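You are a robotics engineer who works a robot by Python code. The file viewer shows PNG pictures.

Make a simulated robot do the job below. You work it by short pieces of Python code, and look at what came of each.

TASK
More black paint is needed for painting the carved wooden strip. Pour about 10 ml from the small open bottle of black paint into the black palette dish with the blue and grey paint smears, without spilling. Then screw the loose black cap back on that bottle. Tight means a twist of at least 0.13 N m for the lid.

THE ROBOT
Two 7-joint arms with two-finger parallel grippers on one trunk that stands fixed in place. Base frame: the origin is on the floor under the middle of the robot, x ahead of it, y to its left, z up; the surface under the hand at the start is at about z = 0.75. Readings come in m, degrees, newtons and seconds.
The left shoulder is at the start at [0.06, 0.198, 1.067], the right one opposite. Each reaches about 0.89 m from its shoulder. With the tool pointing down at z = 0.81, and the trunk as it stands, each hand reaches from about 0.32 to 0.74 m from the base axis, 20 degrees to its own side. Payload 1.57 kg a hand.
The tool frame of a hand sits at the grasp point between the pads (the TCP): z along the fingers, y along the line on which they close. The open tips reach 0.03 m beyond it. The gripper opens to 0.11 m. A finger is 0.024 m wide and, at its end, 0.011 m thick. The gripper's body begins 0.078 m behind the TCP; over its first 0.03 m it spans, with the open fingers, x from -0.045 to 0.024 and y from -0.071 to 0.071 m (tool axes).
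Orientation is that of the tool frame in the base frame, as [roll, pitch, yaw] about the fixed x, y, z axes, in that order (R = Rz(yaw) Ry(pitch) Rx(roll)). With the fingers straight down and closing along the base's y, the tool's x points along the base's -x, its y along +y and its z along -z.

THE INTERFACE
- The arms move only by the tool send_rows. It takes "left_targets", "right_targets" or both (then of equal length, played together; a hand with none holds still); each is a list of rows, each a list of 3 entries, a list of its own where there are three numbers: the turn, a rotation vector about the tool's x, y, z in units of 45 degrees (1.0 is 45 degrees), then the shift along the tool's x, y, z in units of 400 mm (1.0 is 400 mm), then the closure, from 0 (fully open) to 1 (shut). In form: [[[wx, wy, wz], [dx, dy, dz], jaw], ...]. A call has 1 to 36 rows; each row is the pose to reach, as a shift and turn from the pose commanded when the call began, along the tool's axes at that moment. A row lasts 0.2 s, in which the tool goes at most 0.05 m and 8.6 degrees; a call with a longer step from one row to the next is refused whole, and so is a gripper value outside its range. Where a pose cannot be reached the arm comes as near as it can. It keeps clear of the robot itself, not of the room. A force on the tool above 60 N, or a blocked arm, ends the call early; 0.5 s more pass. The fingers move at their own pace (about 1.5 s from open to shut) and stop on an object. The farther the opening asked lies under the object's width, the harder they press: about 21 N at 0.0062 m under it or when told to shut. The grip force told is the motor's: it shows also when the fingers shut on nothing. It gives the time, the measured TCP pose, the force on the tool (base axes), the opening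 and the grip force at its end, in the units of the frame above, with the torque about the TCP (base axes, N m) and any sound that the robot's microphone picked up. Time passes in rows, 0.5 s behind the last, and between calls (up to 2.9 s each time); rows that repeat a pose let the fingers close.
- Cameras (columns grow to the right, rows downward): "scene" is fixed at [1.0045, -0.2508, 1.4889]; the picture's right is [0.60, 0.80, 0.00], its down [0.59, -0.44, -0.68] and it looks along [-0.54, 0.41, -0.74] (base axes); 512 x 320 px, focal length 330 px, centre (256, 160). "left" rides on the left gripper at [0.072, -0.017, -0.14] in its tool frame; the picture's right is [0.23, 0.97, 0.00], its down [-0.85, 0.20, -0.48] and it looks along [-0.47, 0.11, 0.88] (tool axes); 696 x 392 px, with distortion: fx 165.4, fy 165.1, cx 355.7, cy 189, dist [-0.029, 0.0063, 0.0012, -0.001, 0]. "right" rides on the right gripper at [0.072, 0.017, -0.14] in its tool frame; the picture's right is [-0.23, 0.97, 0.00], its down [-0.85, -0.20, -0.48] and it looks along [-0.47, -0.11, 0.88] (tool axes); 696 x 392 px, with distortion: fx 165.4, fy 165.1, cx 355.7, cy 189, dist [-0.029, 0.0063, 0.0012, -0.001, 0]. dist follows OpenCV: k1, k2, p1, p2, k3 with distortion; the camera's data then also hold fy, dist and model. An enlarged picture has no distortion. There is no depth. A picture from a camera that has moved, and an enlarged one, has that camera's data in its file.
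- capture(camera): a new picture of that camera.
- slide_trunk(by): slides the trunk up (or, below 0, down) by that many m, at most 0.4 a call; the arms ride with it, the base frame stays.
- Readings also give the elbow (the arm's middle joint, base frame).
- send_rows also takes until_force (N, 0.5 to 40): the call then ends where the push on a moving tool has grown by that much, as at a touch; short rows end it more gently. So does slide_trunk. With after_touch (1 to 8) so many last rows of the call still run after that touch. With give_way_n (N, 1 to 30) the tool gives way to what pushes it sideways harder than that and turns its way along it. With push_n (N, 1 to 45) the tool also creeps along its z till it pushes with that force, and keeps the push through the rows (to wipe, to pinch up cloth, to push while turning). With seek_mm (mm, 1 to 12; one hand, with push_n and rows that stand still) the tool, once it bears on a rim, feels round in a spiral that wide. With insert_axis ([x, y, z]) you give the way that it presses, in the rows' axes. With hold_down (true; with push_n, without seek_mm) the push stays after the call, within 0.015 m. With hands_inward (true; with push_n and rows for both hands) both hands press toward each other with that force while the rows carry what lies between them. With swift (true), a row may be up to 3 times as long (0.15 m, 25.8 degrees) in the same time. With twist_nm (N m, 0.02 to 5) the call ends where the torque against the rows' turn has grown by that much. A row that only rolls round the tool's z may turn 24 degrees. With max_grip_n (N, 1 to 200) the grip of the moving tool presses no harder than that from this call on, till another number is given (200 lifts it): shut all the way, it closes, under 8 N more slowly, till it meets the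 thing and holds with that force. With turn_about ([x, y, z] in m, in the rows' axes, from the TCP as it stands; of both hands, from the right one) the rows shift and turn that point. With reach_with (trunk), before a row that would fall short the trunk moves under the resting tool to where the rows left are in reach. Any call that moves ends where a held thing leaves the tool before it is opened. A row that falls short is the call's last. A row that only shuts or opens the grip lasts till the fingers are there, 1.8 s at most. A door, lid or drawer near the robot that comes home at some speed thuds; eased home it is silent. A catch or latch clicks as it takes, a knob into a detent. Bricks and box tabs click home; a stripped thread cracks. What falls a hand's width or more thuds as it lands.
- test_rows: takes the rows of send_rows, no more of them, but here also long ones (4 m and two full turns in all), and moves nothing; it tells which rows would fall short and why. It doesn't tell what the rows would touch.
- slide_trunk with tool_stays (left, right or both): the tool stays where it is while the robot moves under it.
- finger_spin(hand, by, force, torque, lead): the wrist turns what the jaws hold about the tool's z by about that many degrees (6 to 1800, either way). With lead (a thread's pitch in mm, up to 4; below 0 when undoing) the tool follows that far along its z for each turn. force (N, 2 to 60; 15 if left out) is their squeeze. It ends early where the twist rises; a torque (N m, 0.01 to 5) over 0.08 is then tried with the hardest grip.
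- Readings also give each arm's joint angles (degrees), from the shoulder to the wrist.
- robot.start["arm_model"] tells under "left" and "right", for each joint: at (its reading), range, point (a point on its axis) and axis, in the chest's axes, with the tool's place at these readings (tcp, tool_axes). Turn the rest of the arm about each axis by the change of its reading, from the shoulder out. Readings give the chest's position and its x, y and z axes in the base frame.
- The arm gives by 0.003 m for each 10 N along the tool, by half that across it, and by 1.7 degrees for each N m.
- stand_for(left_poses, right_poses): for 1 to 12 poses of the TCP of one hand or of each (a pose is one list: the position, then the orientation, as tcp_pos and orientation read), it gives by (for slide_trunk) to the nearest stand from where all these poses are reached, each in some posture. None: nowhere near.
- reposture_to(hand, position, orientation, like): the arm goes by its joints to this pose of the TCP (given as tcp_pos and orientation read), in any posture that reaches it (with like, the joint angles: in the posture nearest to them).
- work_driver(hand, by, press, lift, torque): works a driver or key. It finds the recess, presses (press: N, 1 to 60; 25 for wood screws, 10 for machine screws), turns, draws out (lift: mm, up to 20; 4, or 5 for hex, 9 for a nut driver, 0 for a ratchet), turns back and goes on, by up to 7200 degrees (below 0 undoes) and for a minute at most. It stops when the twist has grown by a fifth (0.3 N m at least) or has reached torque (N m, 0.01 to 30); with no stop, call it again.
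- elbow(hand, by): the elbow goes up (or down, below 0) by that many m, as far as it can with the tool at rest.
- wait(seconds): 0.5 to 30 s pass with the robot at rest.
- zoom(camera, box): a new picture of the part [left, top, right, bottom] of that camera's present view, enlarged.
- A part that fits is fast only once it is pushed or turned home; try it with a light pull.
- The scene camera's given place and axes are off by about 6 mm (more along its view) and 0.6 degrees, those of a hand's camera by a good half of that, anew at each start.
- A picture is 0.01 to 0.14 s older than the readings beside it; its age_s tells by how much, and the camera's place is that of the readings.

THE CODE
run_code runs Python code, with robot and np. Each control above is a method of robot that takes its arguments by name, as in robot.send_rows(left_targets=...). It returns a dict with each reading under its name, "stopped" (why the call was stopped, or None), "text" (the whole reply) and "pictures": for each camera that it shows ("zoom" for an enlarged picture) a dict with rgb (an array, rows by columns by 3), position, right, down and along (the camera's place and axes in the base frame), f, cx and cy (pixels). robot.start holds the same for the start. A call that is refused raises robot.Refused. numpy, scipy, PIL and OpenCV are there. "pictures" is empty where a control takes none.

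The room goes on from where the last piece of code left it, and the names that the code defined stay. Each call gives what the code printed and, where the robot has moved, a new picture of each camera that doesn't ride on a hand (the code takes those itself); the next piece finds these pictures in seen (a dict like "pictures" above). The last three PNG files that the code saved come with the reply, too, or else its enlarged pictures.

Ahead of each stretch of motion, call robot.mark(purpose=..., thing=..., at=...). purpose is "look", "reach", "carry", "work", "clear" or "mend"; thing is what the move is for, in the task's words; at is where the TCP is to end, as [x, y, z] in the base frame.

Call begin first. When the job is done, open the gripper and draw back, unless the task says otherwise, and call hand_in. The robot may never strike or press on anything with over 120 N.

Request:
begin()

```text
The code runs in /workdir/runs/start0.
t: 0.0
left_tcp_pos: [0.354, 0.2956, 1.0714]
left_orientation: [180.0, -0.1, 179.9]
left_wrist_force: [-1.1, 0.4, 0.1]
left_wrist_torque: [0.03, -0.02, 0.0]
left_finger_gap: 0.1099
left_grasp_force: 0.0
left_joint angles: [44.3, -18.2, 34.9, 117.2, -9.8, 74.3, -8.1]
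left_elbow: [0.0247, 0.2422, 1.3703]
right_tcp_pos: [0.4542, -0.0848, 0.9996]
right_orientation: [179.9, 0.0, 179.9]
right_wrist_force: [-0.9, -1.1, -0.1]
right_wrist_torque: [-0.01, -0.03, 0.01]
right_finger_gap: 0.1101
right_grasp_force: 0.1
right_joint angles: [-20.5, 17.9, 3.2, 105.6, -21.1, 66.3, 33.8]
right_elbow: [0.18, -0.2505, 1.3497]
trunk travel left (down, up): [-0.515, 0.075]
chest position: [0.0015, 0.0015, 1.0663]
chest axes: [[1.0, -0.0002, -0.0011], [0.0002, 1.0, -0.0003], [0.0011, 0.0003, 1.0]]
at 0 s; pictures: scene
```

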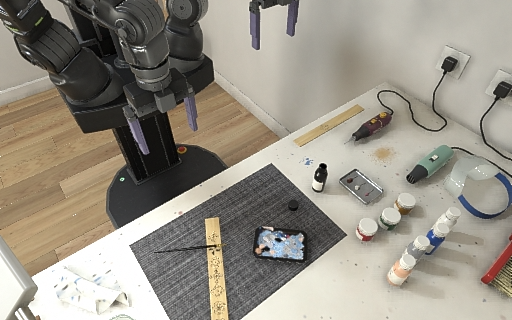

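```python
from PIL import Image
import json
print(robot.start.keys())
print(robot.start["arm_model"])
def save(p,name,scale=1):
    im=Image.fromarray(np.asarray(p['rgb']).astype(np.uint8))
    if scale!=1: im=im.resize((int(im.width*scale),int(im.height*scale)),Image.LANCZOS)
    im.save(name)
S0=robot.start['pictures']['scene']
print({k:v for k,v in S0.items() if k!='rgb'})
z=robot.zoom(camera='scene',box=[235,150,365,270])
Z0=z['pictures']['zoom'];save(Z0,'z0.png')
print({k:v for k,v in Z0.items() if k!='rgb'},Z0['rgb'].shape)
L0=robot.capture(camera='left')['pictures']['left'];save(L0,'l0.png',2)
R0=robot.capture(camera='right')['pictures']['right'];save(R0,'r0.png',2)
print({k:v for k,v in L0.items() if k!='rgb'})
print({k:v for k,v in R0.items() if k!='rgb'})
```

```text
dict_keys(['stopped', 'text', 't', 'left_tcp_pos', 'left_orientation', 'left_wrist_force', 'left_wrist_torque', 'left_finger_gap', 'left_grasp_force', 'left_joint angles', 'left_elbow', 'right_tcp_pos', 'right_orientation', 'right_wrist_force', 'right_wrist_torque', 'right_finger_gap', 'right_grasp_force', 'right_joint angles', 'right_elbow', 'trunk travel left (down, up)', 'chest position', 'chest axes', 'pictures', 'arm_model'])
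{'left': {'at': [44.25, -18.18, 34.88, 117.25, -9.79, 74.34, -8.05], 'range': [[-129.0, 129.0], [-84.0, 118.0], [-147.0, 147.0], [2.0, 147.0], [-164.0, 164.0], [-81.0, 81.0], [-172.0, 172.0]], 'point': [[0.059, 0.1432, -0.1502], [0.0589, 0.1981, 0.0004], [0.0381, 0.2092, 0.0897], [0.0242, 0.243, 0.3052], [0.1351, 0.2649, 0.3107], [0.3523, 0.2956, 0.2494], [0.3524, 0.2956, 0.1794]], 'axis': [[-0.001, 0.3426, 0.9395], [-0.6976, 0.6729, -0.2461], [0.2246, -0.1209, -0.9669], [-0.1832, 0.9694, -0.1637], [-0.9537, -0.1348, 0.2689], [-0.1399, 0.9902, 0.0001], [-0.0011, -0.0003, 1.0]], 'slides': [False, False, False, False, False, False, False], 'tcp': [0.3526, 0.2957, 0.0064], 'tool_axes': [[-1.0, 0.0002, -0.0011], [0.0002, 1.0, 0.0003], [0.0011, 0.0003, -1.0]]}, 'right': {'at': [-20.47, 17.92, 3.17, 105.65, -21.15, 66.29, 33.81], 'range': [[-129.0, 129.0], [-84.0, 118.0], [-147.0, 147.0], [2.0, 147.0], [-164.0, 164.0], [-81.0, 81.0], [-172.0, 172.0]], 'point': [[0.059, -0.1438, -0.1503], [0.0589, -0.1988, 0.0002], [0.0854, -0.2196, 0.0863], [0.1787, -0.2514, 0.2814], [0.2788, -0.2001, 0.2692], [0.4522, -0.084, 0.1778], [0.4522, -0.0839, 0.1078]], 'axis': [[0.001, 0.3432, -0.9393], [-0.3501, 0.8799, 0.3212], [0.2872, -0.2255, 0.931], [-0.3989, 0.8555, 0.3303], [0.7612, 0.5097, -0.4011], [-0.5565, 0.8308, -0.0002], [0.001, 0.0004, -1.0]], 'slides': [False, False, False, False, False, False, False], 'tcp': [0.4524, -0.0838, -0.0652], 'tool_axes': [[-1.0, -0.0001, -0.001], [-0.0001, 1.0, 0.0004], [0.001, 0.0004, -1.0]]}}
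{'position': array([ 1.0045, -0.2508,  1.4889]), 'right': array([0.5991, 0.8006, 0.    ]), 'down': array([ 0.59  , -0.4415, -0.676 ]), 'along': array([-0.5412,  0.405 , -0.7369]), 'f': 330.5, 'cx': 256.0, 'cy': 160.0, 'age_s': 0.096}
{'position': array([ 1.0045, -0.2508,  1.4889]), 'right': array([0.5991, 0.8006, 0.    ]), 'down': array([ 0.59  , -0.4415, -0.676 ]), 'along': array([-0.5412,  0.405 , -0.7369]), 'f': 881.4, 'cx': 138.7, 'cy': 26.7, 'age_s': 0.096} (320, 512, 3)
{'position': array([0.2832, 0.2794, 1.2111]), 'right': array([-2.262e-01,  9.740e-01,  7.000e-04]), 'down': array([0.8561, 0.1986, 0.4771]), 'along': array([ 0.4646,  0.1085, -0.8788]), 'f': 165.4, 'cx': 355.7, 'cy': 189.0, 'fy': 165.1, 'dist': array([-0.029 ,  0.0063,  0.0012, -0.001 ,  0.    ]), 'model': 'radial', 'age_s': 0.067}
{'position': array([ 0.3818, -0.0665,  1.1403]), 'right': array([ 2.274e-01,  9.738e-01, -9.000e-04]), 'down': array([ 0.8558, -0.1994,  0.4773]), 'along': array([ 0.4646, -0.1093, -0.8788]), 'f': 165.4, 'cx': 355.7, 'cy': 189.0, 'fy': 165.1, 'dist': array([-0.029 ,  0.0063,  0.0012, -0.001 ,  0.    ]), 'model': 'radial', 'age_s': 0.081}
at 0 s; pictures: z0.png, l0.png, r0.png
```

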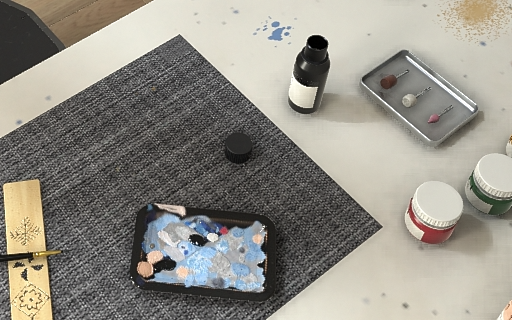

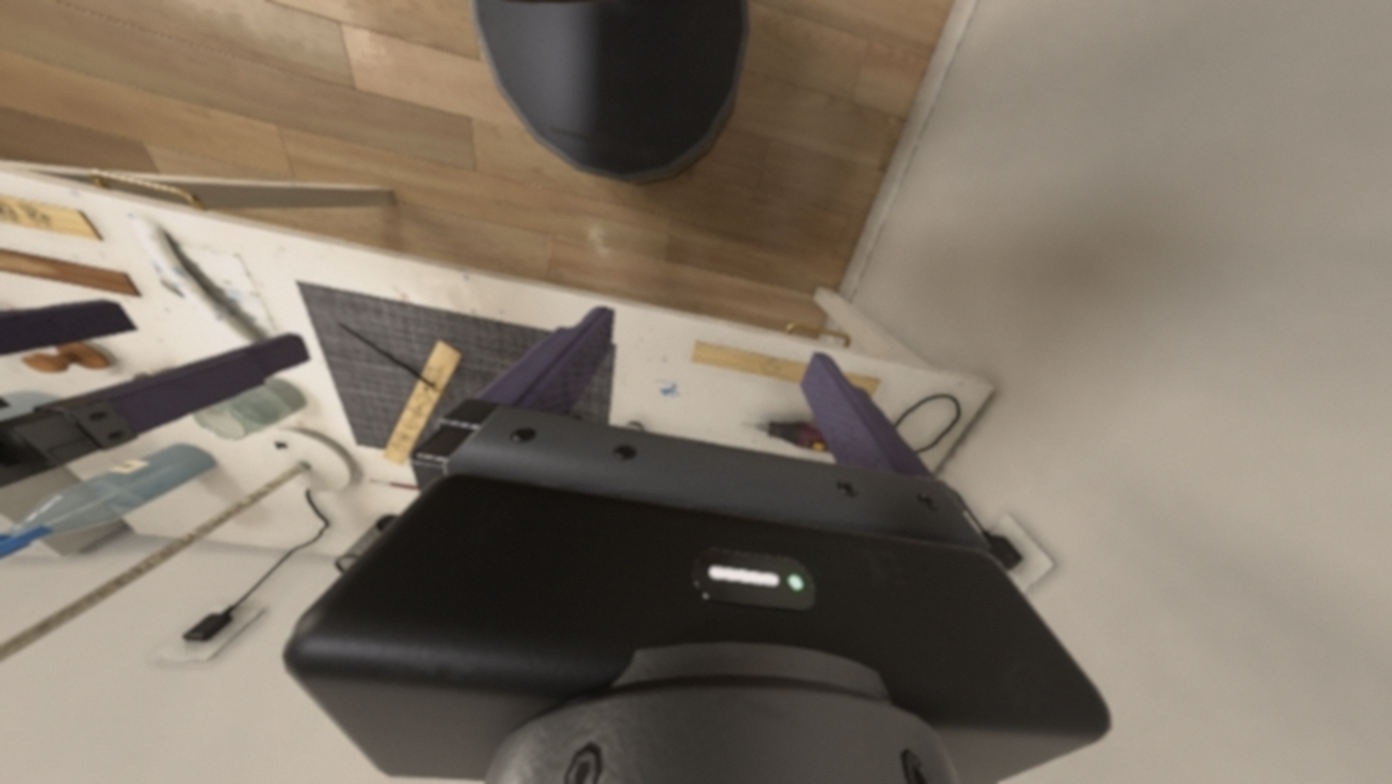

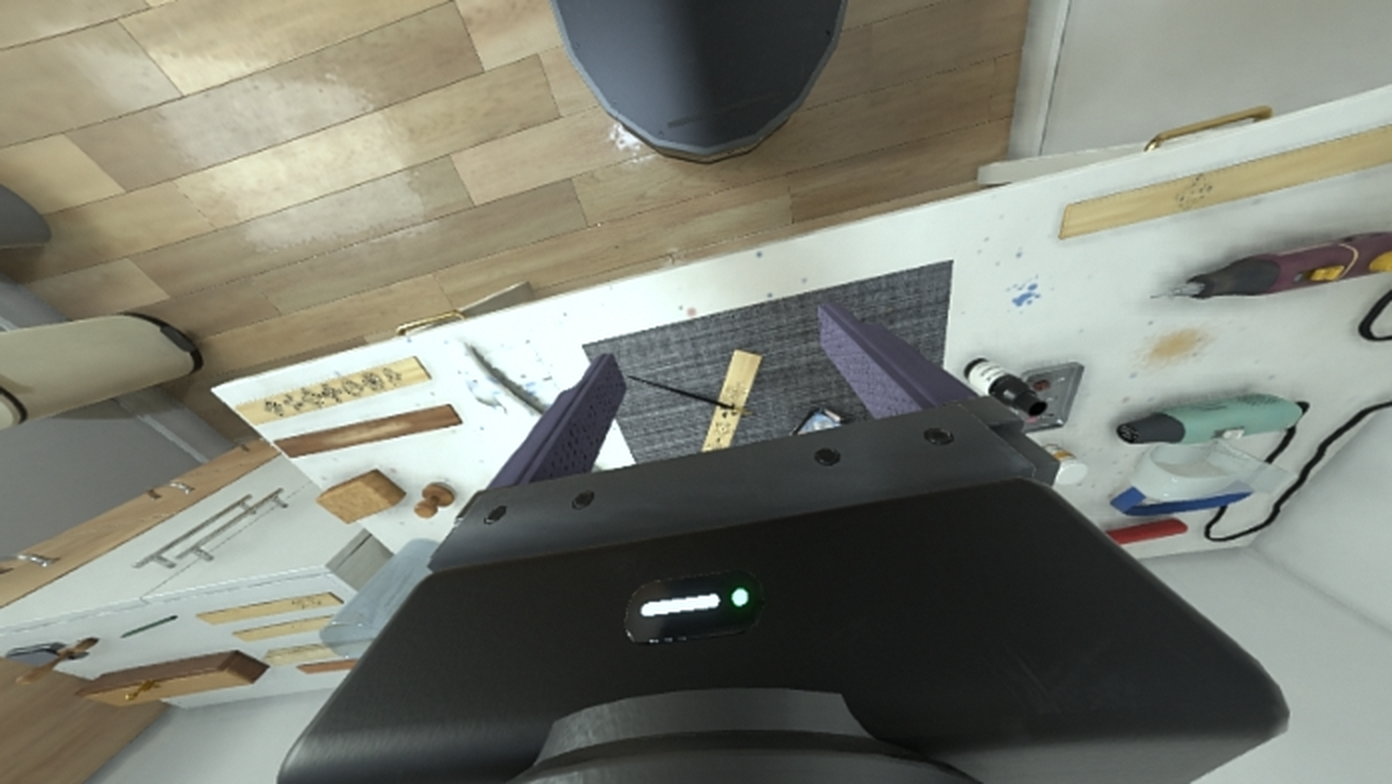

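```python
def zoom(cam,box,name=None,scale=2):
    p=robot.zoom(camera=cam,box=box)['pictures']['zoom']
    if name: save(p,name,scale)
    return p
def info(p): return {k:(np.round(v,4).tolist() if not isinstance(v,str) else v) for k,v in p.items() if k!='rgb'}
Zb=zoom('scene',[284,156,348,196],'zb.png');print(info(Zb),Zb['rgb'].shape)
Zc=zoom('scene',[262,186,326,226],'zc.png');print(info(Zc))
Zrb=zoom('right',[465,168,545,218],'zrb.png');print(info(Zrb),Zrb['rgb'].shape)
```

```text
{'position': [1.0045, -0.2508, 1.4889], 'right': [0.5991, 0.8006, 0.0], 'down': [0.59, -0.4415, -0.676], 'along': [-0.5412, 0.405, -0.7369], 'f': 2644.3, 'cx': -224.0, 'cy': 32.0, 'age_s': 0.096} (320, 512, 3)
{'position': [1.0045, -0.2508, 1.4889], 'right': [0.5991, 0.8006, 0.0], 'down': [0.59, -0.4415, -0.676], 'along': [-0.5412, 0.405, -0.7369], 'f': 2644.3, 'cx': -48.0, 'cy': -208.0, 'age_s': 0.096}
{'position': [0.3818, -0.0665, 1.1403], 'right': [0.2274, 0.9738, -0.0009], 'down': [0.8558, -0.1994, 0.4773], 'along': [0.4646, -0.1093, -0.8788], 'f': 1246.7, 'cx': -806.9, 'cy': 165.6, 'age_s': 0.081} (390, 696, 3)
at 0 s; pictures: zb.png, zc.png, zrb.png
```

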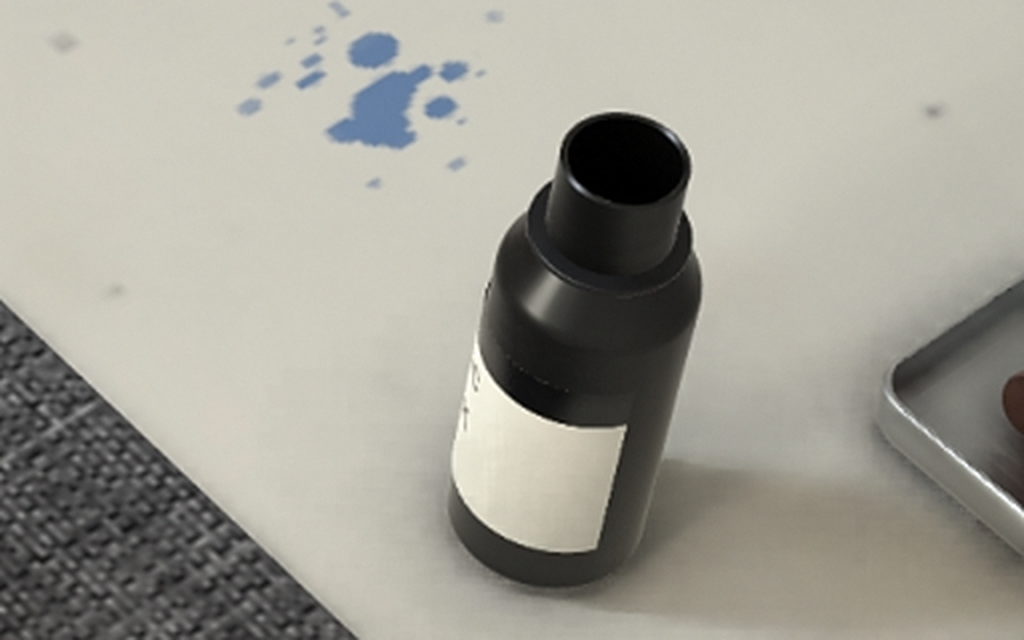

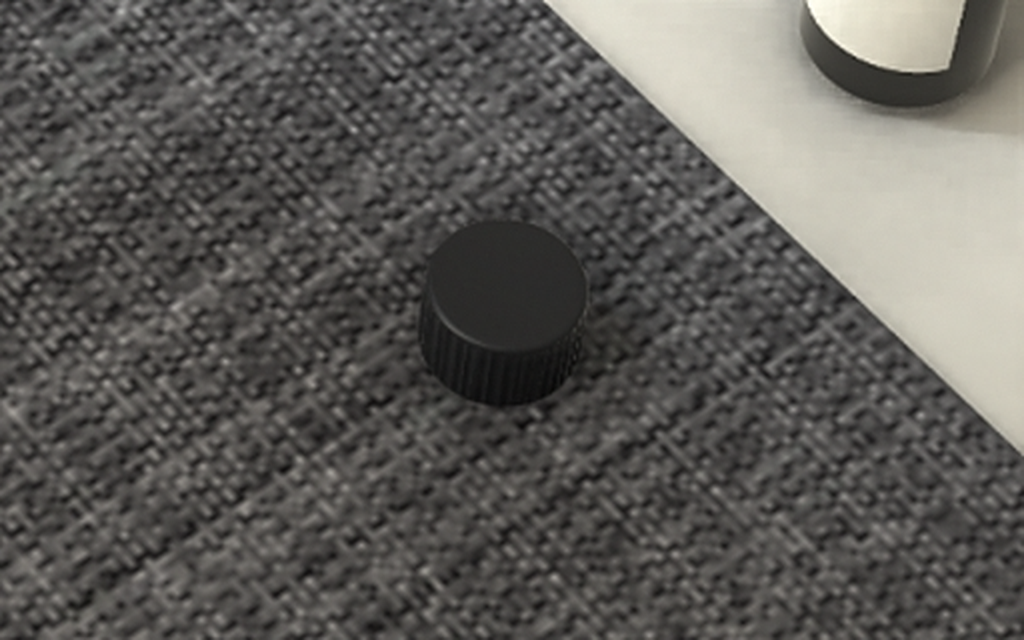

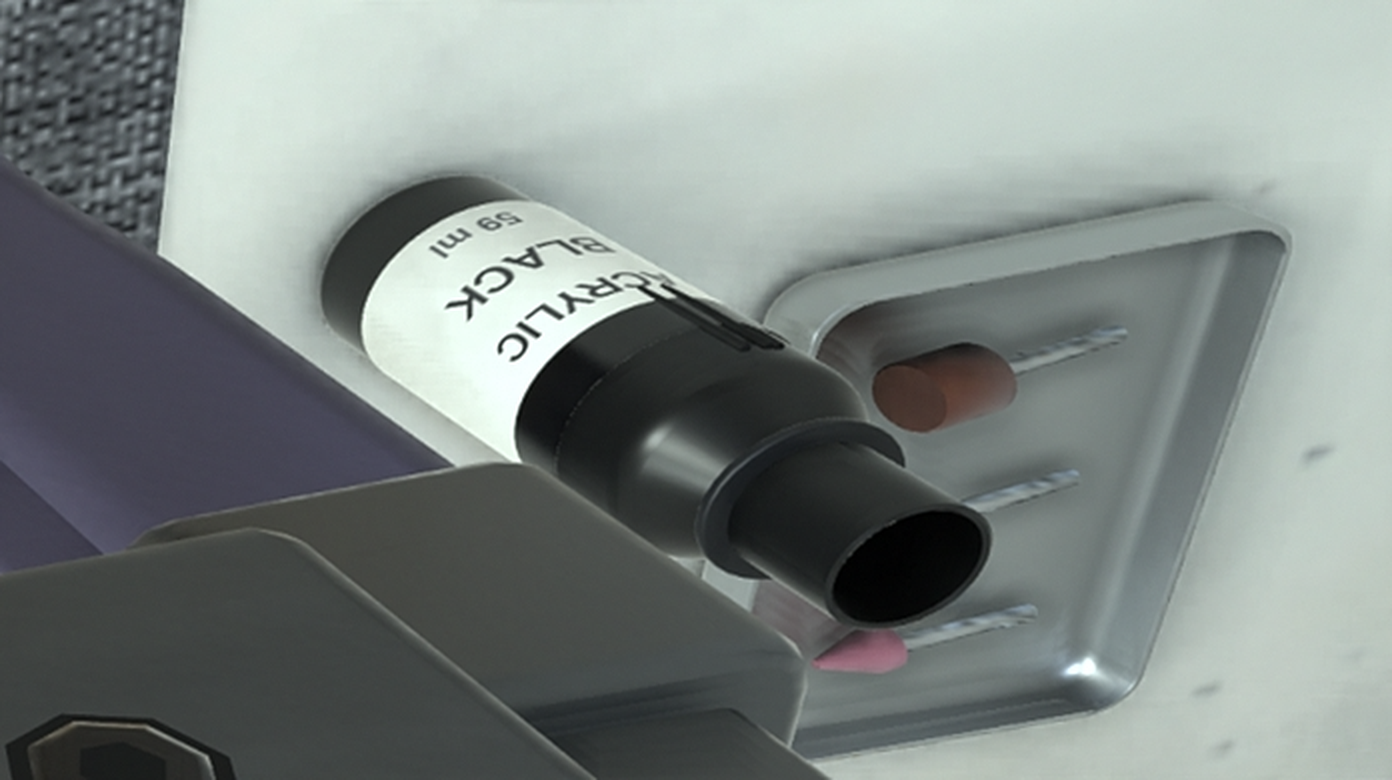

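```python
def gam(p,name,g=0.45,scale=2):
    a=(np.asarray(p['rgb'])/255.)**g*255
    im=Image.fromarray(a.astype(np.uint8));im=im.resize((int(im.width*scale),int(im.height*scale)),Image.LANCZOS);im.save(name)
gam(Zb,'zb_g.png');gam(Zrb,'zrb_g.png')
Zd=zoom('scene',[244,220,316,265],'zd.png');print(info(Zd))
```

```text
{'position': [1.0045, -0.2508, 1.4889], 'right': [0.5991, 0.8006, 0.0], 'down': [0.59, -0.4415, -0.676], 'along': [-0.5412, 0.405, -0.7369], 'f': 2350.5, 'cx': 85.3, 'cy': -426.7, 'age_s': 0.096}
at 0 s; pictures: zb_g.png, zrb_g.png, zd.png
```

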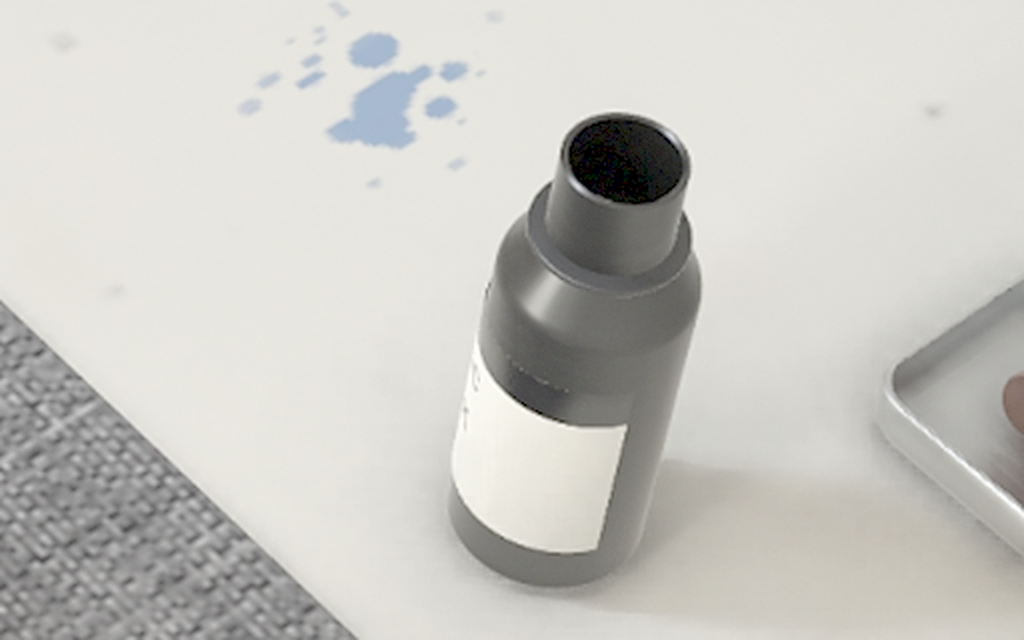

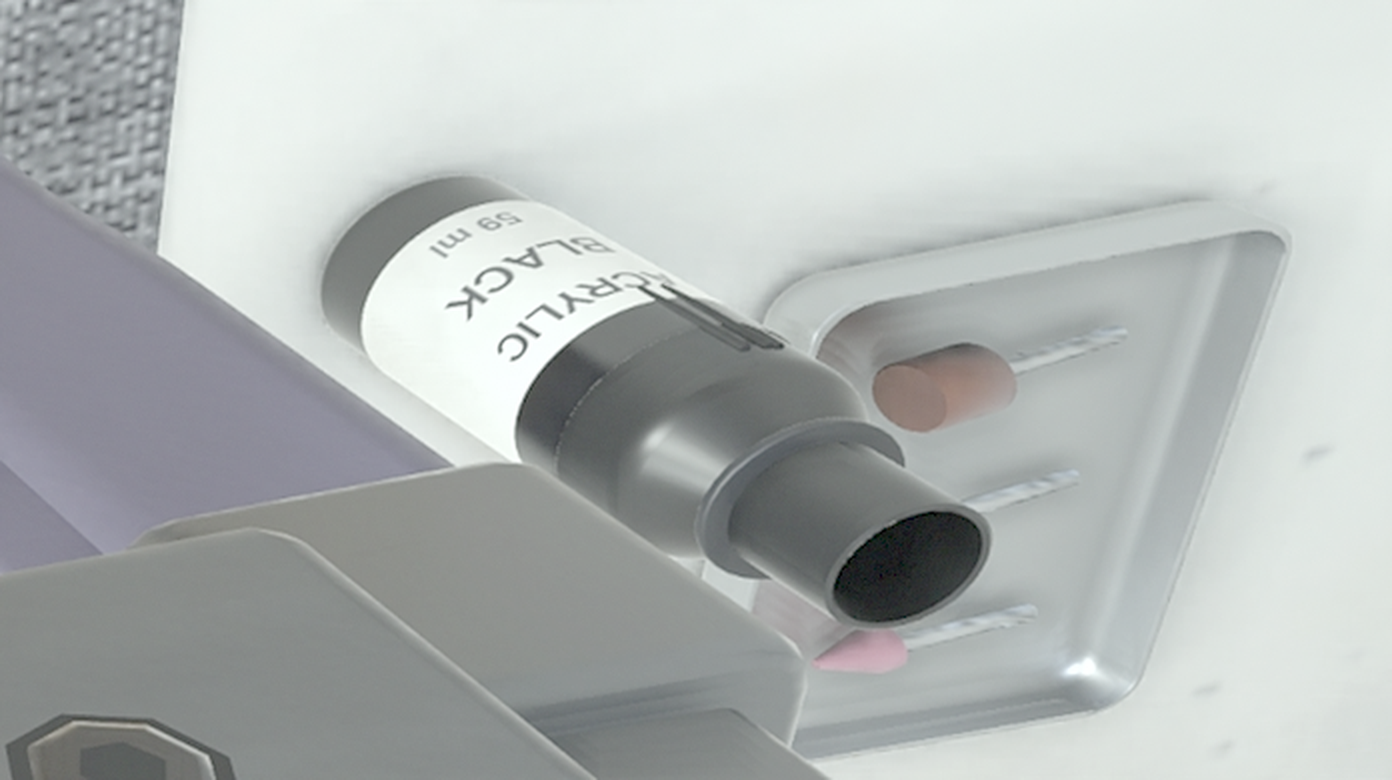

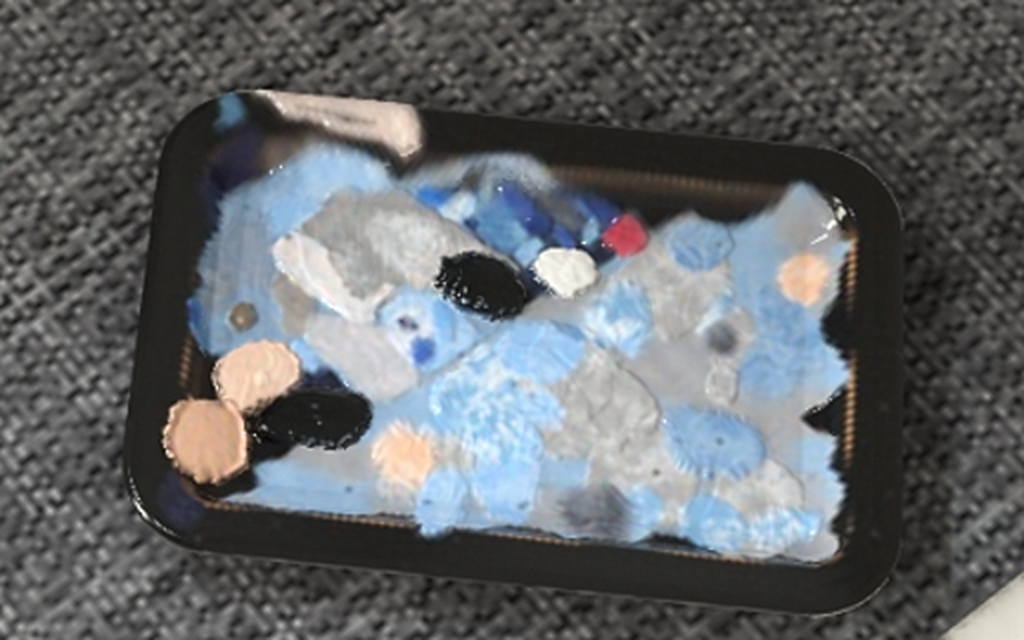

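```python
import cv2
from scipy.spatial.transform import Rotation as Rot, Slerp
from scipy.optimize import least_squares
def ray(p,u,v):
    if 'dist' in p and p.get('dist') is not None:
        K=np.array([[p['f'],0,p['cx']],[0,p['fy'],p['cy']],[0,0,1.]])
        x,y=cv2.undistortPointsIter(np.array([[[u,v]]],float),K,np.array(p['dist']),None,None,(3,100,1e-9))[0,0]
    else:
        x=(u-p['cx'])/p['f'];y=(v-p['cy'])/p['f']
    d=np.array(p['along'])+x*np.array(p['right'])+y*np.array(p['down'])
    return np.array(p['position']),d/np.linalg.norm(d)
def onz(p,u,v,z):
    o,d=ray(p,u,v);return o+d*(z-o[2])/d[2]
def proj(p,P):
    P=np.atleast_2d(P)-np.array(p['position'])
    x=P@np.array(p['right']);y=P@np.array(p['down']);z=P@np.array(p['along'])
    x=x/z;y=y/z
    if 'dist' in p and p.get('dist') is not None:
        k1,k2,p1,p2,k3=p['dist'];r2=x*x+y*y;f=1+k1*r2+k2*r2**2+k3*r2**3
        x,y=x*f+2*p1*x*y+p2*(r2+2*x*x),y*f+p1*(r2+2*y*y)+2*p2*x*y
        return np.c_[p['f']*x+p['cx'],p['fy']*y+p['cy']]
    return np.c_[p['f']*x+p['cx'],p['f']*y+p['cy']]
def tri(*rs):
    A=np.zeros((3,3));b=np.zeros(3)
    for o,d in rs:
        M=np.eye(3)-np.outer(d,d);A+=M;b+=M@o
    P=np.linalg.solve(A,b)
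    return P,[np.linalg.norm(np.cross(P-o,d)) for o,d in rs]
np.set_printoptions(precision=4,suppress=True)
print('mouth',tri(ray(Zb,625/2,159/2),ray(Zrb,909/2,567/2)))
print('mat corner',tri(ray(Z0,179,35),ray(R0,952/2,260/2)))
print('mat corner2',tri(ray(S0,129.5,245.5),ray(R0,582/2,345/2),ray(L0,297/2,281/2)))
print('blue',tri(ray(Zb,385/2,110/2),ray(R0,1025/2,297/2),ray(L0,669/2,390/2)))
for z in (0.75,):
    print('bottle base',onz(Zb,547/2,508/2,z))
    print('cap top',onz(Zc,508/2,286/2,z+0.022),'cap bottom',onz(Zc,500/2,340/2,z+0.002))
    for uv in [(175,85),(905,155),(895,620),(115,540),(520,350)]:
        print('dish',onz(Zd,uv[0]/2,uv[1]/2,z+0.017))
    for n,uv in dict(tray1=(339,181),tray2=(356,168),tray3=(384,193),tray4=(367,205),red=(366,236),green=(388,224),yel=(403,209),b1=(396,278),b2=(410,263),b3=(429,248),b4=(441,233),dremtip=(346,142),dremend=(390,117),heat=(411,179),heat2=(450,150),ruler1=(297,143),ruler2=(361,108),brush1=(153,251),brush2=(221,246),tabcorner=(386,83),wall=(511,160)).items():
        print(n,onz(S0,*uv,z))
```

```text
mouth (array([0.653 , 0.2312, 0.8473]), [np.float64(0.002252144320533018), np.float64(0.0022521443205331497)])
mat corner (array([0.4999, 0.1847, 0.7519]), [np.float64(0.0015000384467654477), np.float64(0.0015000384467652927)])
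mat corner2 (array([ 0.5045, -0.2638,  0.7508]), [np.float64(0.00030677322221906713), np.float64(0.0014364748924331461), np.float64(0.001359477944845816)])
blue (array([0.564 , 0.2754, 0.7512]), [np.float64(0.00233517432045549), np.float64(0.003027471231703302), np.float64(0.001065951005989212)])
bottle base [0.6517 0.232  0.75  ]
cap top [0.6624 0.1289 0.772 ] cap bottom [0.6603 0.1312 0.752 ]
dish [0.6544 0.0122 0.767 ]
dish [0.7417 0.1056 0.767 ]
dish [0.8037 0.0459 0.767 ]
dish [ 0.7169 -0.0469  0.767 ]
dish [0.7303 0.028  0.767 ]
tray1 [0.6698 0.2969 0.75  ]
tray2 [0.6654 0.3736 0.75  ]
tray3 [0.7746 0.3655 0.75  ]
tray4 [0.773  0.2963 0.75  ]
red [0.8338 0.2211 0.75  ]
green [0.8447 0.2935 0.75  ]
yel [0.8392 0.3632 0.75  ]
b1 [0.9465 0.1922 0.75  ]
b2 [0.9435 0.2486 0.75  ]
b3 [0.9477 0.3186 0.75  ]
b4 [0.9415 0.3792 0.75  ]
dremtip [0.5716 0.4321 0.75  ]
dremend [0.5775 0.6453 0.75  ]
heat [0.7889 0.4684 0.75  ]
heat2 [0.7906 0.6653 0.75  ]
ruler1 [0.4812 0.3038 0.75  ]
ruler2 [0.4846 0.6033 0.75  ]
brush1 [ 0.5518 -0.2236  0.75  ]
brush2 [ 0.6393 -0.0846  0.75  ]
tabcorner [0.4395 0.7985 0.75  ]
wall [0.9253 0.7747 0.75  ]
at 0 s; pictures: none, as the robot has not moved
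```

```python
from PIL import ImageDraw
def overlay(p,curves,name,scale=3,g=0.5,crop=None):
    a=(np.asarray(p['rgb'])/255.)**g*255
    im=Image.fromarray(a.astype(np.uint8));im=im.resize((im.width*scale,im.height*scale),Image.BICUBIC)
    d=ImageDraw.Draw(im)
    for c in curves:
        uv=proj(p,c)*scale
        for u,v in uv: d.ellipse([u-1,v-1,u+1,v+1],fill=(255,0,0))
    if crop: im=im.crop([c*scale for c in crop])
    im.save(name)
def circ(c,r,n=48,R=np.eye(3)):
    t=np.linspace(0,2*np.pi,n,endpoint=False)
    return np.array(c)+(np.c_[r*np.cos(t),r*np.sin(t),0*t])@R.T
def fitcirc(p,pts,z):
    P=np.array([onz(p,u,v,z) for u,v in pts])
    f=least_squares(lambda q:np.hypot(P[:,0]-q[0],P[:,1]-q[1])-q[2],[*P[:,:2].mean(0),0.01])
    return f.x,np.abs(f.fun).max()
H=lambda L:[(u/2,v/2) for u,v in L]
for z in (0.845,0.847,0.849):
    print(z,'scene mouth',fitcirc(Zb,H([(560,155),(622,111),(691,165),(628,207),(578,124),(672,129),(676,193),(577,189)]),z))
    print(z,'right mouth',fitcirc(Zrb,H([(827,592),(991,541),(945,504),(872,629),(870,530),(950,602)]),z))
print('scene base',fitcirc(Zb,H([(449,510),(462,545),(500,574),(552,586),(600,577),(630,555),(644,528)]),0.751))
print('right base',fitcirc(Zrb,H([(321,290),(335,245),(380,200),(430,179),(470,175),(330,320)]),0.751))
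prof=[(0.0,0.0165),(0.002,0.0175),(0.011,0.0175),(0.049,0.0175),(0.057,0.0175),(0.068,0.0175),(0.079,0.0135),(0.097,0.0105),(0.097,0.0095)]
overlay(Zb,[circ([0.6520,0.2305,0.75+h],r) for h,r in prof],'o1.png',4,crop=[180,40,400,310])
overlay(Zrb,[circ([0.6545,0.2325,0.75+h],r) for h,r in prof],'o2.png',3,crop=[130,60,530,340])
```

```text
0.845 scene mouth (array([0.6529, 0.2302, 0.0105]), np.float64(0.0003481055206165512))
0.845 right mouth (array([0.6563, 0.2367, 0.0106]), np.float64(9.952482297693847e-05))
0.847 scene mouth (array([0.654 , 0.2287, 0.0105]), np.float64(0.00034702427996935285))
0.847 right mouth (array([0.6545, 0.2347, 0.0105]), np.float64(9.885076359648567e-05))
0.849 scene mouth (array([0.6551, 0.2272, 0.0104]), np.float64(0.0003459430393274541))
0.849 right mouth (array([0.6526, 0.2326, 0.0104]), np.float64(9.817670421760974e-05))
scene base (array([0.6519, 0.231 , 0.0172]), np.float64(0.00031548553800588366))
right base (array([0.6547, 0.2349, 0.0165]), np.float64(0.0001229881283141103))
at 0 s; pictures: o1.png, o2.png
```

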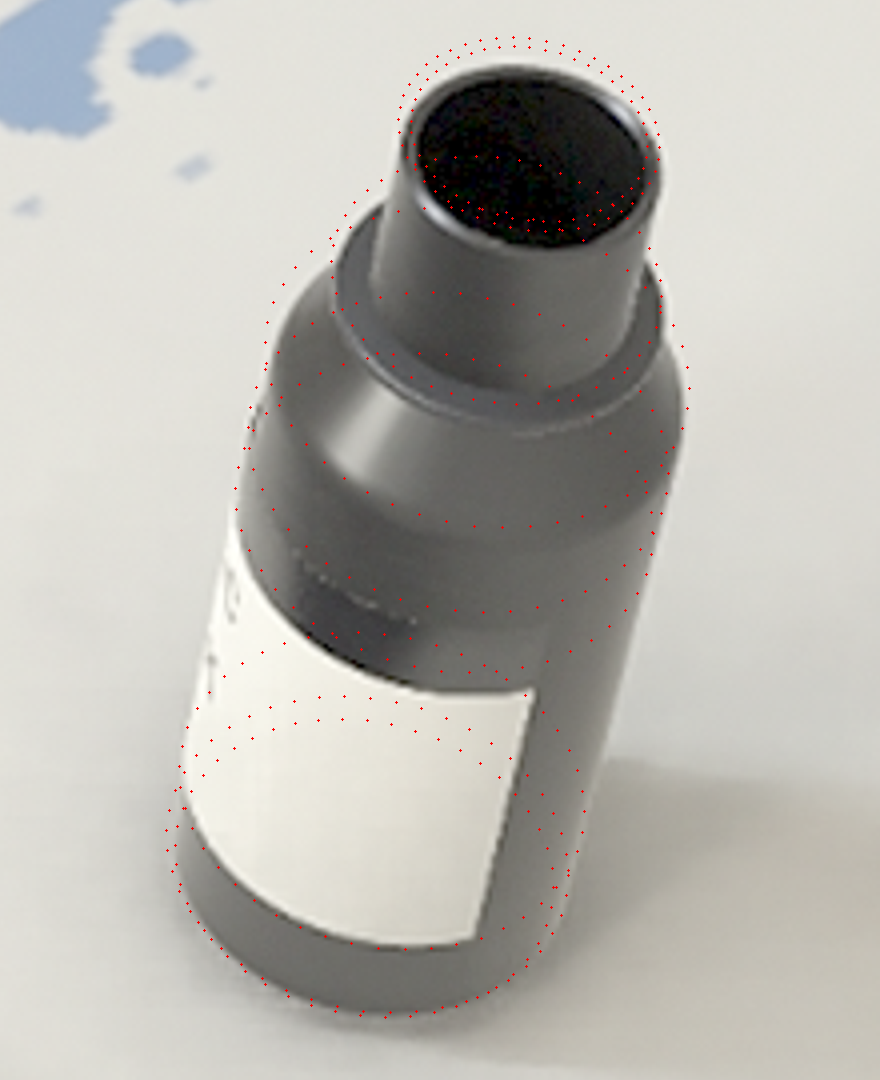

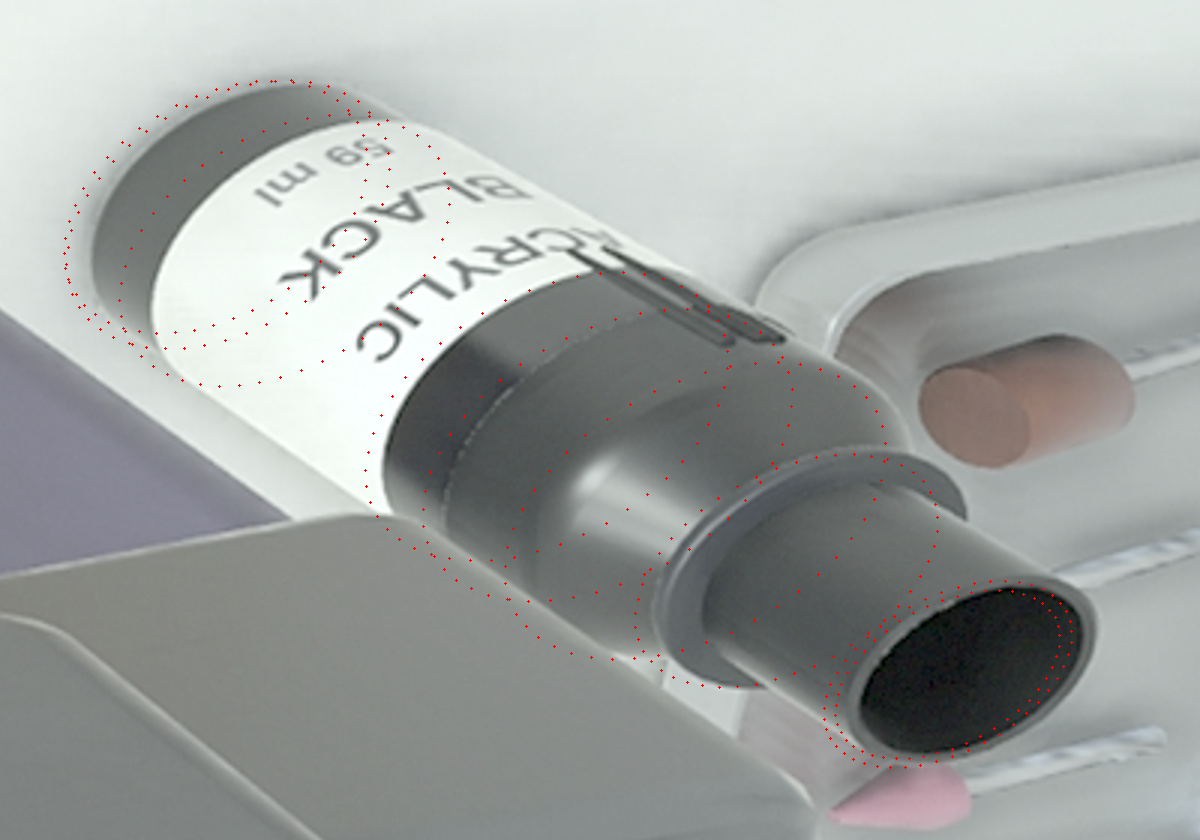

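```python
AM=robot.start['arm_model']
def fk(hand,q,chest=np.array([0.0015,0.0015,1.0663]),allp=False):
    m=AM[hand];R=np.eye(3);t=np.zeros(3);pts=[]
    for i in range(7):
        a=np.array(m['axis'][i]);a=a/np.linalg.norm(a);p=np.array(m['point'][i])
        pts.append(R@p+t+chest)
        Ri=Rot.from_rotvec(a*np.radians(q[i]-m['at'][i])).as_matrix()
        t=R@(p-Ri@p)+t;R=R@Ri
    P=R@np.array(m['tcp'])+t+chest;Rt=R@np.array(m['tool_axes']).T
    return (P,Rt,pts) if allp else (P,Rt)
def ik(hand,P,R,q0,chest=np.array([0.0015,0.0015,1.0663]),w=2e-5):
    rg=np.array(AM[hand]['range']);q0=np.clip(q0,rg[:,0]+1.1,rg[:,1]-1.1)
    def f(q):
        p,r=fk(hand,q,chest)
        return np.r_[p-P,0.2*Rot.from_matrix(r@R.T).as_rotvec(),w*(q-q0)]
    s=least_squares(f,q0,bounds=(rg[:,0]+1,rg[:,1]-1))
    return s.x,np.linalg.norm(s.fun[:6])
def eul(R): return Rot.from_matrix(R).as_euler('xyz',degrees=True)
def Rm(e): return Rot.from_euler('xyz',e,degrees=True).as_matrix()
def Rv(a,deg): a=np.array(a,float);return Rot.from_rotvec(a/np.linalg.norm(a)*np.radians(deg)).as_matrix()
RD=Rm([180,0,180])
def Rside(yaw,pitch): return Rv([0,0,1],yaw)@Rv([0,1,0],-(90-pitch))@RD
B=np.array([0.6535,0.233,0.751]);C=np.array([0.662,0.132,0.752]);D=np.array([0.731,0.030,0.752])
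print('right down at cap',robot.stand_for(right_poses=[[0.662,0.132,0.785,180,0,180]])['text'])
print('left down at cap/bottle',robot.stand_for(left_poses=[[0.662,0.132,0.785,180,0,180],[0.6535,0.233,0.89,180,0,180]])['text'])
print('right side',robot.stand_for(right_poses=[[0.6535,0.233,0.79,*eul(Rside(35,30))]])['text'])
# held volume against tilt
def mkvol(prof):
    hs=np.array([p[0] for p in prof]);rs=np.array([p[1] for p in prof])
    h=np.linspace(hs[0],hs[-1],2000);r=np.interp(h,hs,rs);dh=h[1]-h[0]
    def V(th,head=0):
        t=np.radians(th);lip=hs[-1]*np.cos(t)-rs[-1]*np.sin(t)+head
        x0=np.clip((h*np.cos(t)-lip)/np.sin(t)/r,-1,1)
        return float(np.sum(r*r*(np.arccos(x0)-x0*np.sqrt(1-x0*x0)))*dh/1000)
    return V
V1=mkvol([(1.5,16),(67,16),(77,9.5),(95.5,9.5)]);V2=mkvol([(1.5,16),(95.5,16)]);V3=mkvol([(1.5,14.5),(95.5,14.5)])
for th in [1]+list(range(30,111,5)): print(th,round(V1(th),1),round(V2(th),1),round(V3(th),1))
print(robot.start['right_wrist_force'])
```

```text
right down at cap by: None
left down at cap/bottle by: 0.0
right side by: -0.1
1 63.1 75.4 61.9
30 61.6 68.2 56.6
35 61.3 66.6 55.4
40 60.9 64.8 54.1
45 60.5 62.8 52.5
50 59.7 60.3 50.7
55 58.4 57.2 48.4
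60 56.5 53.3 45.5
65 53.6 48.0 41.6
70 49.2 40.3 35.8
75 41.8 28.9 26.7
80 30.6 16.8 15.8
85 18.7 6.3 6.0
90 8.1 0.0 0.0
95 1.2 0.0 0.0
100 0.1 0.0 0.0
105 0.0 0.0 0.0
110 0.0 0.0 0.0
[-0.9, -1.1, -0.1]
at 0 s; pictures: scene
```

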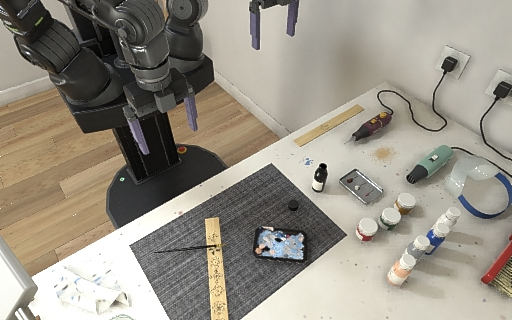

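```python
st=robot.start
cmd={h:(np.array(st[h+'_tcp_pos']),Rm(st[h+'_orientation'])) for h in ('left','right')}
def rows_from(base,poses,jaws):
    P0,R0_=base;out=[]
    if np.isscalar(jaws): jaws=[jaws]*len(poses)
    for (P,R),j in zip(poses,jaws):
        out.append([(Rot.from_matrix(R0_.T@R).as_rotvec(degrees=True)/45).tolist(),(R0_.T@(P-P0)/0.4).tolist(),float(j)])
    return out
def lin(a,b,n,ease=False):
    s=np.arange(1,n+1)/n
    if ease: s=0.5-0.5*np.cos(np.pi*s)
    sl=Slerp([0,1],Rot.from_matrix([a[1],b[1]]))
    return [(a[0]+(b[0]-a[0])*t,sl(min(t,1)).as_matrix()) for t in s]
qR=np.array(st['right_joint angles']);qL=np.array(st['left_joint angles'])
for yaw in (20,35,50):
  for pit in (20,30,40):
    G=(B+[0,0,0.04],Rside(yaw,pit))
    q=qR.copy()
    for p in lin(cmd['right'],G,10): q,e=ik('right',*p,q)
    t=robot.test_rows(right_targets=rows_from(cmd['right'],lin(cmd['right'],G,14),0))
    print(yaw,pit,q.round(0),round(e,4),'elbow',fk('right',q,allp=True)[2][3],'|',t['text'][:400])
```

```text
20 20 [ -38.   84.   -4.   76. -149.   44.  151.] 0.0 elbow [ 0.3058 -0.0188  1.1304] | every row is in reach
20 30 [-75. 105. -63.  75. -20. -12.  89.] 0.0 elbow [0.1651 0.0946 1.0697] | every row is in reach
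20 40 [-61.  88. -41.  70. -47.   0.  86.] 0.0 elbow [0.2291 0.0521 1.141 ] | every row is in reach
35 20 [-65.  98. -50.  80.   3. -38.  43.] 0.0 elbow [0.2139 0.0707 1.095 ] | every row is in reach
35 30 [-61.  90. -45.  78. -15. -26.  49.] 0.0 elbow [0.2315 0.0532 1.131 ] | every row is in reach
35 40 [-51.  81. -30.  73. -38. -10.  52.] 0.0 elbow [0.2697 0.0102 1.1631] | every row is in reach
50 20 [-38.  83. -23.  77. -29. -42.  22.] 0.0 elbow [ 0.3125 -0.0301  1.135 ] | every row is in reach
50 30 [-34.  77. -16.  75. -40. -26.  25.] 0.0 elbow [ 0.32   -0.0525  1.155 ] | every row is in reach
50 40 [-22.  75.   5.  71. -52.  -2.  19.] 0.0 elbow [ 0.3429 -0.0998  1.1495] | every row is in reach
at 0 s; pictures: scene
```

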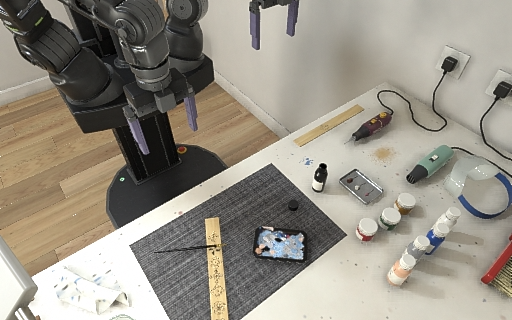

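```python
last=st
def brief(r):
    print('stopped:',r['stopped'],'t',r['t'])
    for h in ('left','right'):
        print(h,r[h+'_tcp_pos'],r[h+'_orientation'],'F',r[h+'_wrist_force'],'T',r[h+'_wrist_torque'],'gap',r[h+'_finger_gap'],'grip',r[h+'_grasp_force'],'q',r[h+'_joint angles'])
    print('chest',r['chest position'])
def meas(h,r=None):
    r=r or last
    return (np.array(r[h+'_tcp_pos']),Rm(r[h+'_orientation']))
def go(left=None,right=None,lj=None,rj=None,**kw):
    global last
    a={}
    if left is not None: a['left_targets']=rows_from(cmd['left'],left,lj)
    if right is not None: a['right_targets']=rows_from(cmd['right'],right,rj)
    r=robot.send_rows(**a,**kw);last=r
    for h,p in (('left',left),('right',right)):
        if p is not None: cmd[h]=p[-1] if r['stopped'] is None and 'push_n' not in kw and 'give_way_n' not in kw else meas(h)
    print(r['text'])
    return r
J=lambda gap:1-gap/0.11
tgt=(np.array([0.661,0.132,0.835]),RD)
path=lin(cmd['left'],tgt,15,True)
print(robot.test_rows(left_targets=rows_from(cmd['left'],path,0.5))['text'])
robot.mark(purpose='reach',thing='loose black cap',at=[0.661,0.132,0.786])
r=go(left=path,lj=list(np.minimum(np.linspace(0.06,0.9,15),J(0.055))))
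La=robot.capture(camera='left')['pictures']['left'];save(La,'la.png',2)
u,v=proj(La,C+[0,0,0.01])[0];print(u,v)
Zlc=zoom('left',[int(u-58),int(v-33),int(u+58),int(v+32)]);gam(Zlc,'zlc.png',0.6);print(info(Zlc))
```

```text
every row is in reach
t: 4.0
left_tcp_pos: [0.6614, 0.1324, 0.8363]
left_orientation: [179.9, 0.1, -179.9]
left_wrist_force: [-0.2, 0.4, -0.1]
left_wrist_torque: [0.0, -0.03, 0.04]
left_finger_gap: 0.0544
left_grasp_force: 0.1
left_joint angles: [7.6, 65.1, 29.9, 55.7, -49.7, 73.3, 26.4]
left_elbow: [0.3559, 0.2548, 1.1529]
right_tcp_pos: [0.4538, -0.0848, 0.9999]
right_orientation: [179.9, 0.0, 179.9]
right_wrist_force: [-0.2, 0.3, 0.2]
right_wrist_torque: [-0.02, 0.0, -0.04]
right_finger_gap: 0.1101
right_grasp_force: 0.1
right_joint angles: [-20.6, 17.6, 3.2, 105.9, -21.1, 66.4, 33.9]
right_elbow: [0.1802, -0.2534, 1.348]
left joints allow a turn about the tool's z of: [200.0, -170.0]
trunk travel left (down, up): [-0.515, 0.075]
chest position: [0.0016, 0.0004, 1.0662]
chest axes: [[1.0, 0.0, -0.0022], [0.0, 1.0, -0.0001], [0.0022, 0.0001, 1.0]]
355.1753969031097 160.96851708749065
{'position': [0.5888, 0.1153, 0.9781], 'right': [-0.228, 0.9737, 0.0013], 'down': [0.8533, 0.1992, 0.4819], 'along': [0.469, 0.1109, -0.8763], 'f': 979.3, 'cx': 351.7, 'cy': 371.4, 'age_s': 0.067}
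at 4 s; pictures: scene, la.png, zlc.png
```

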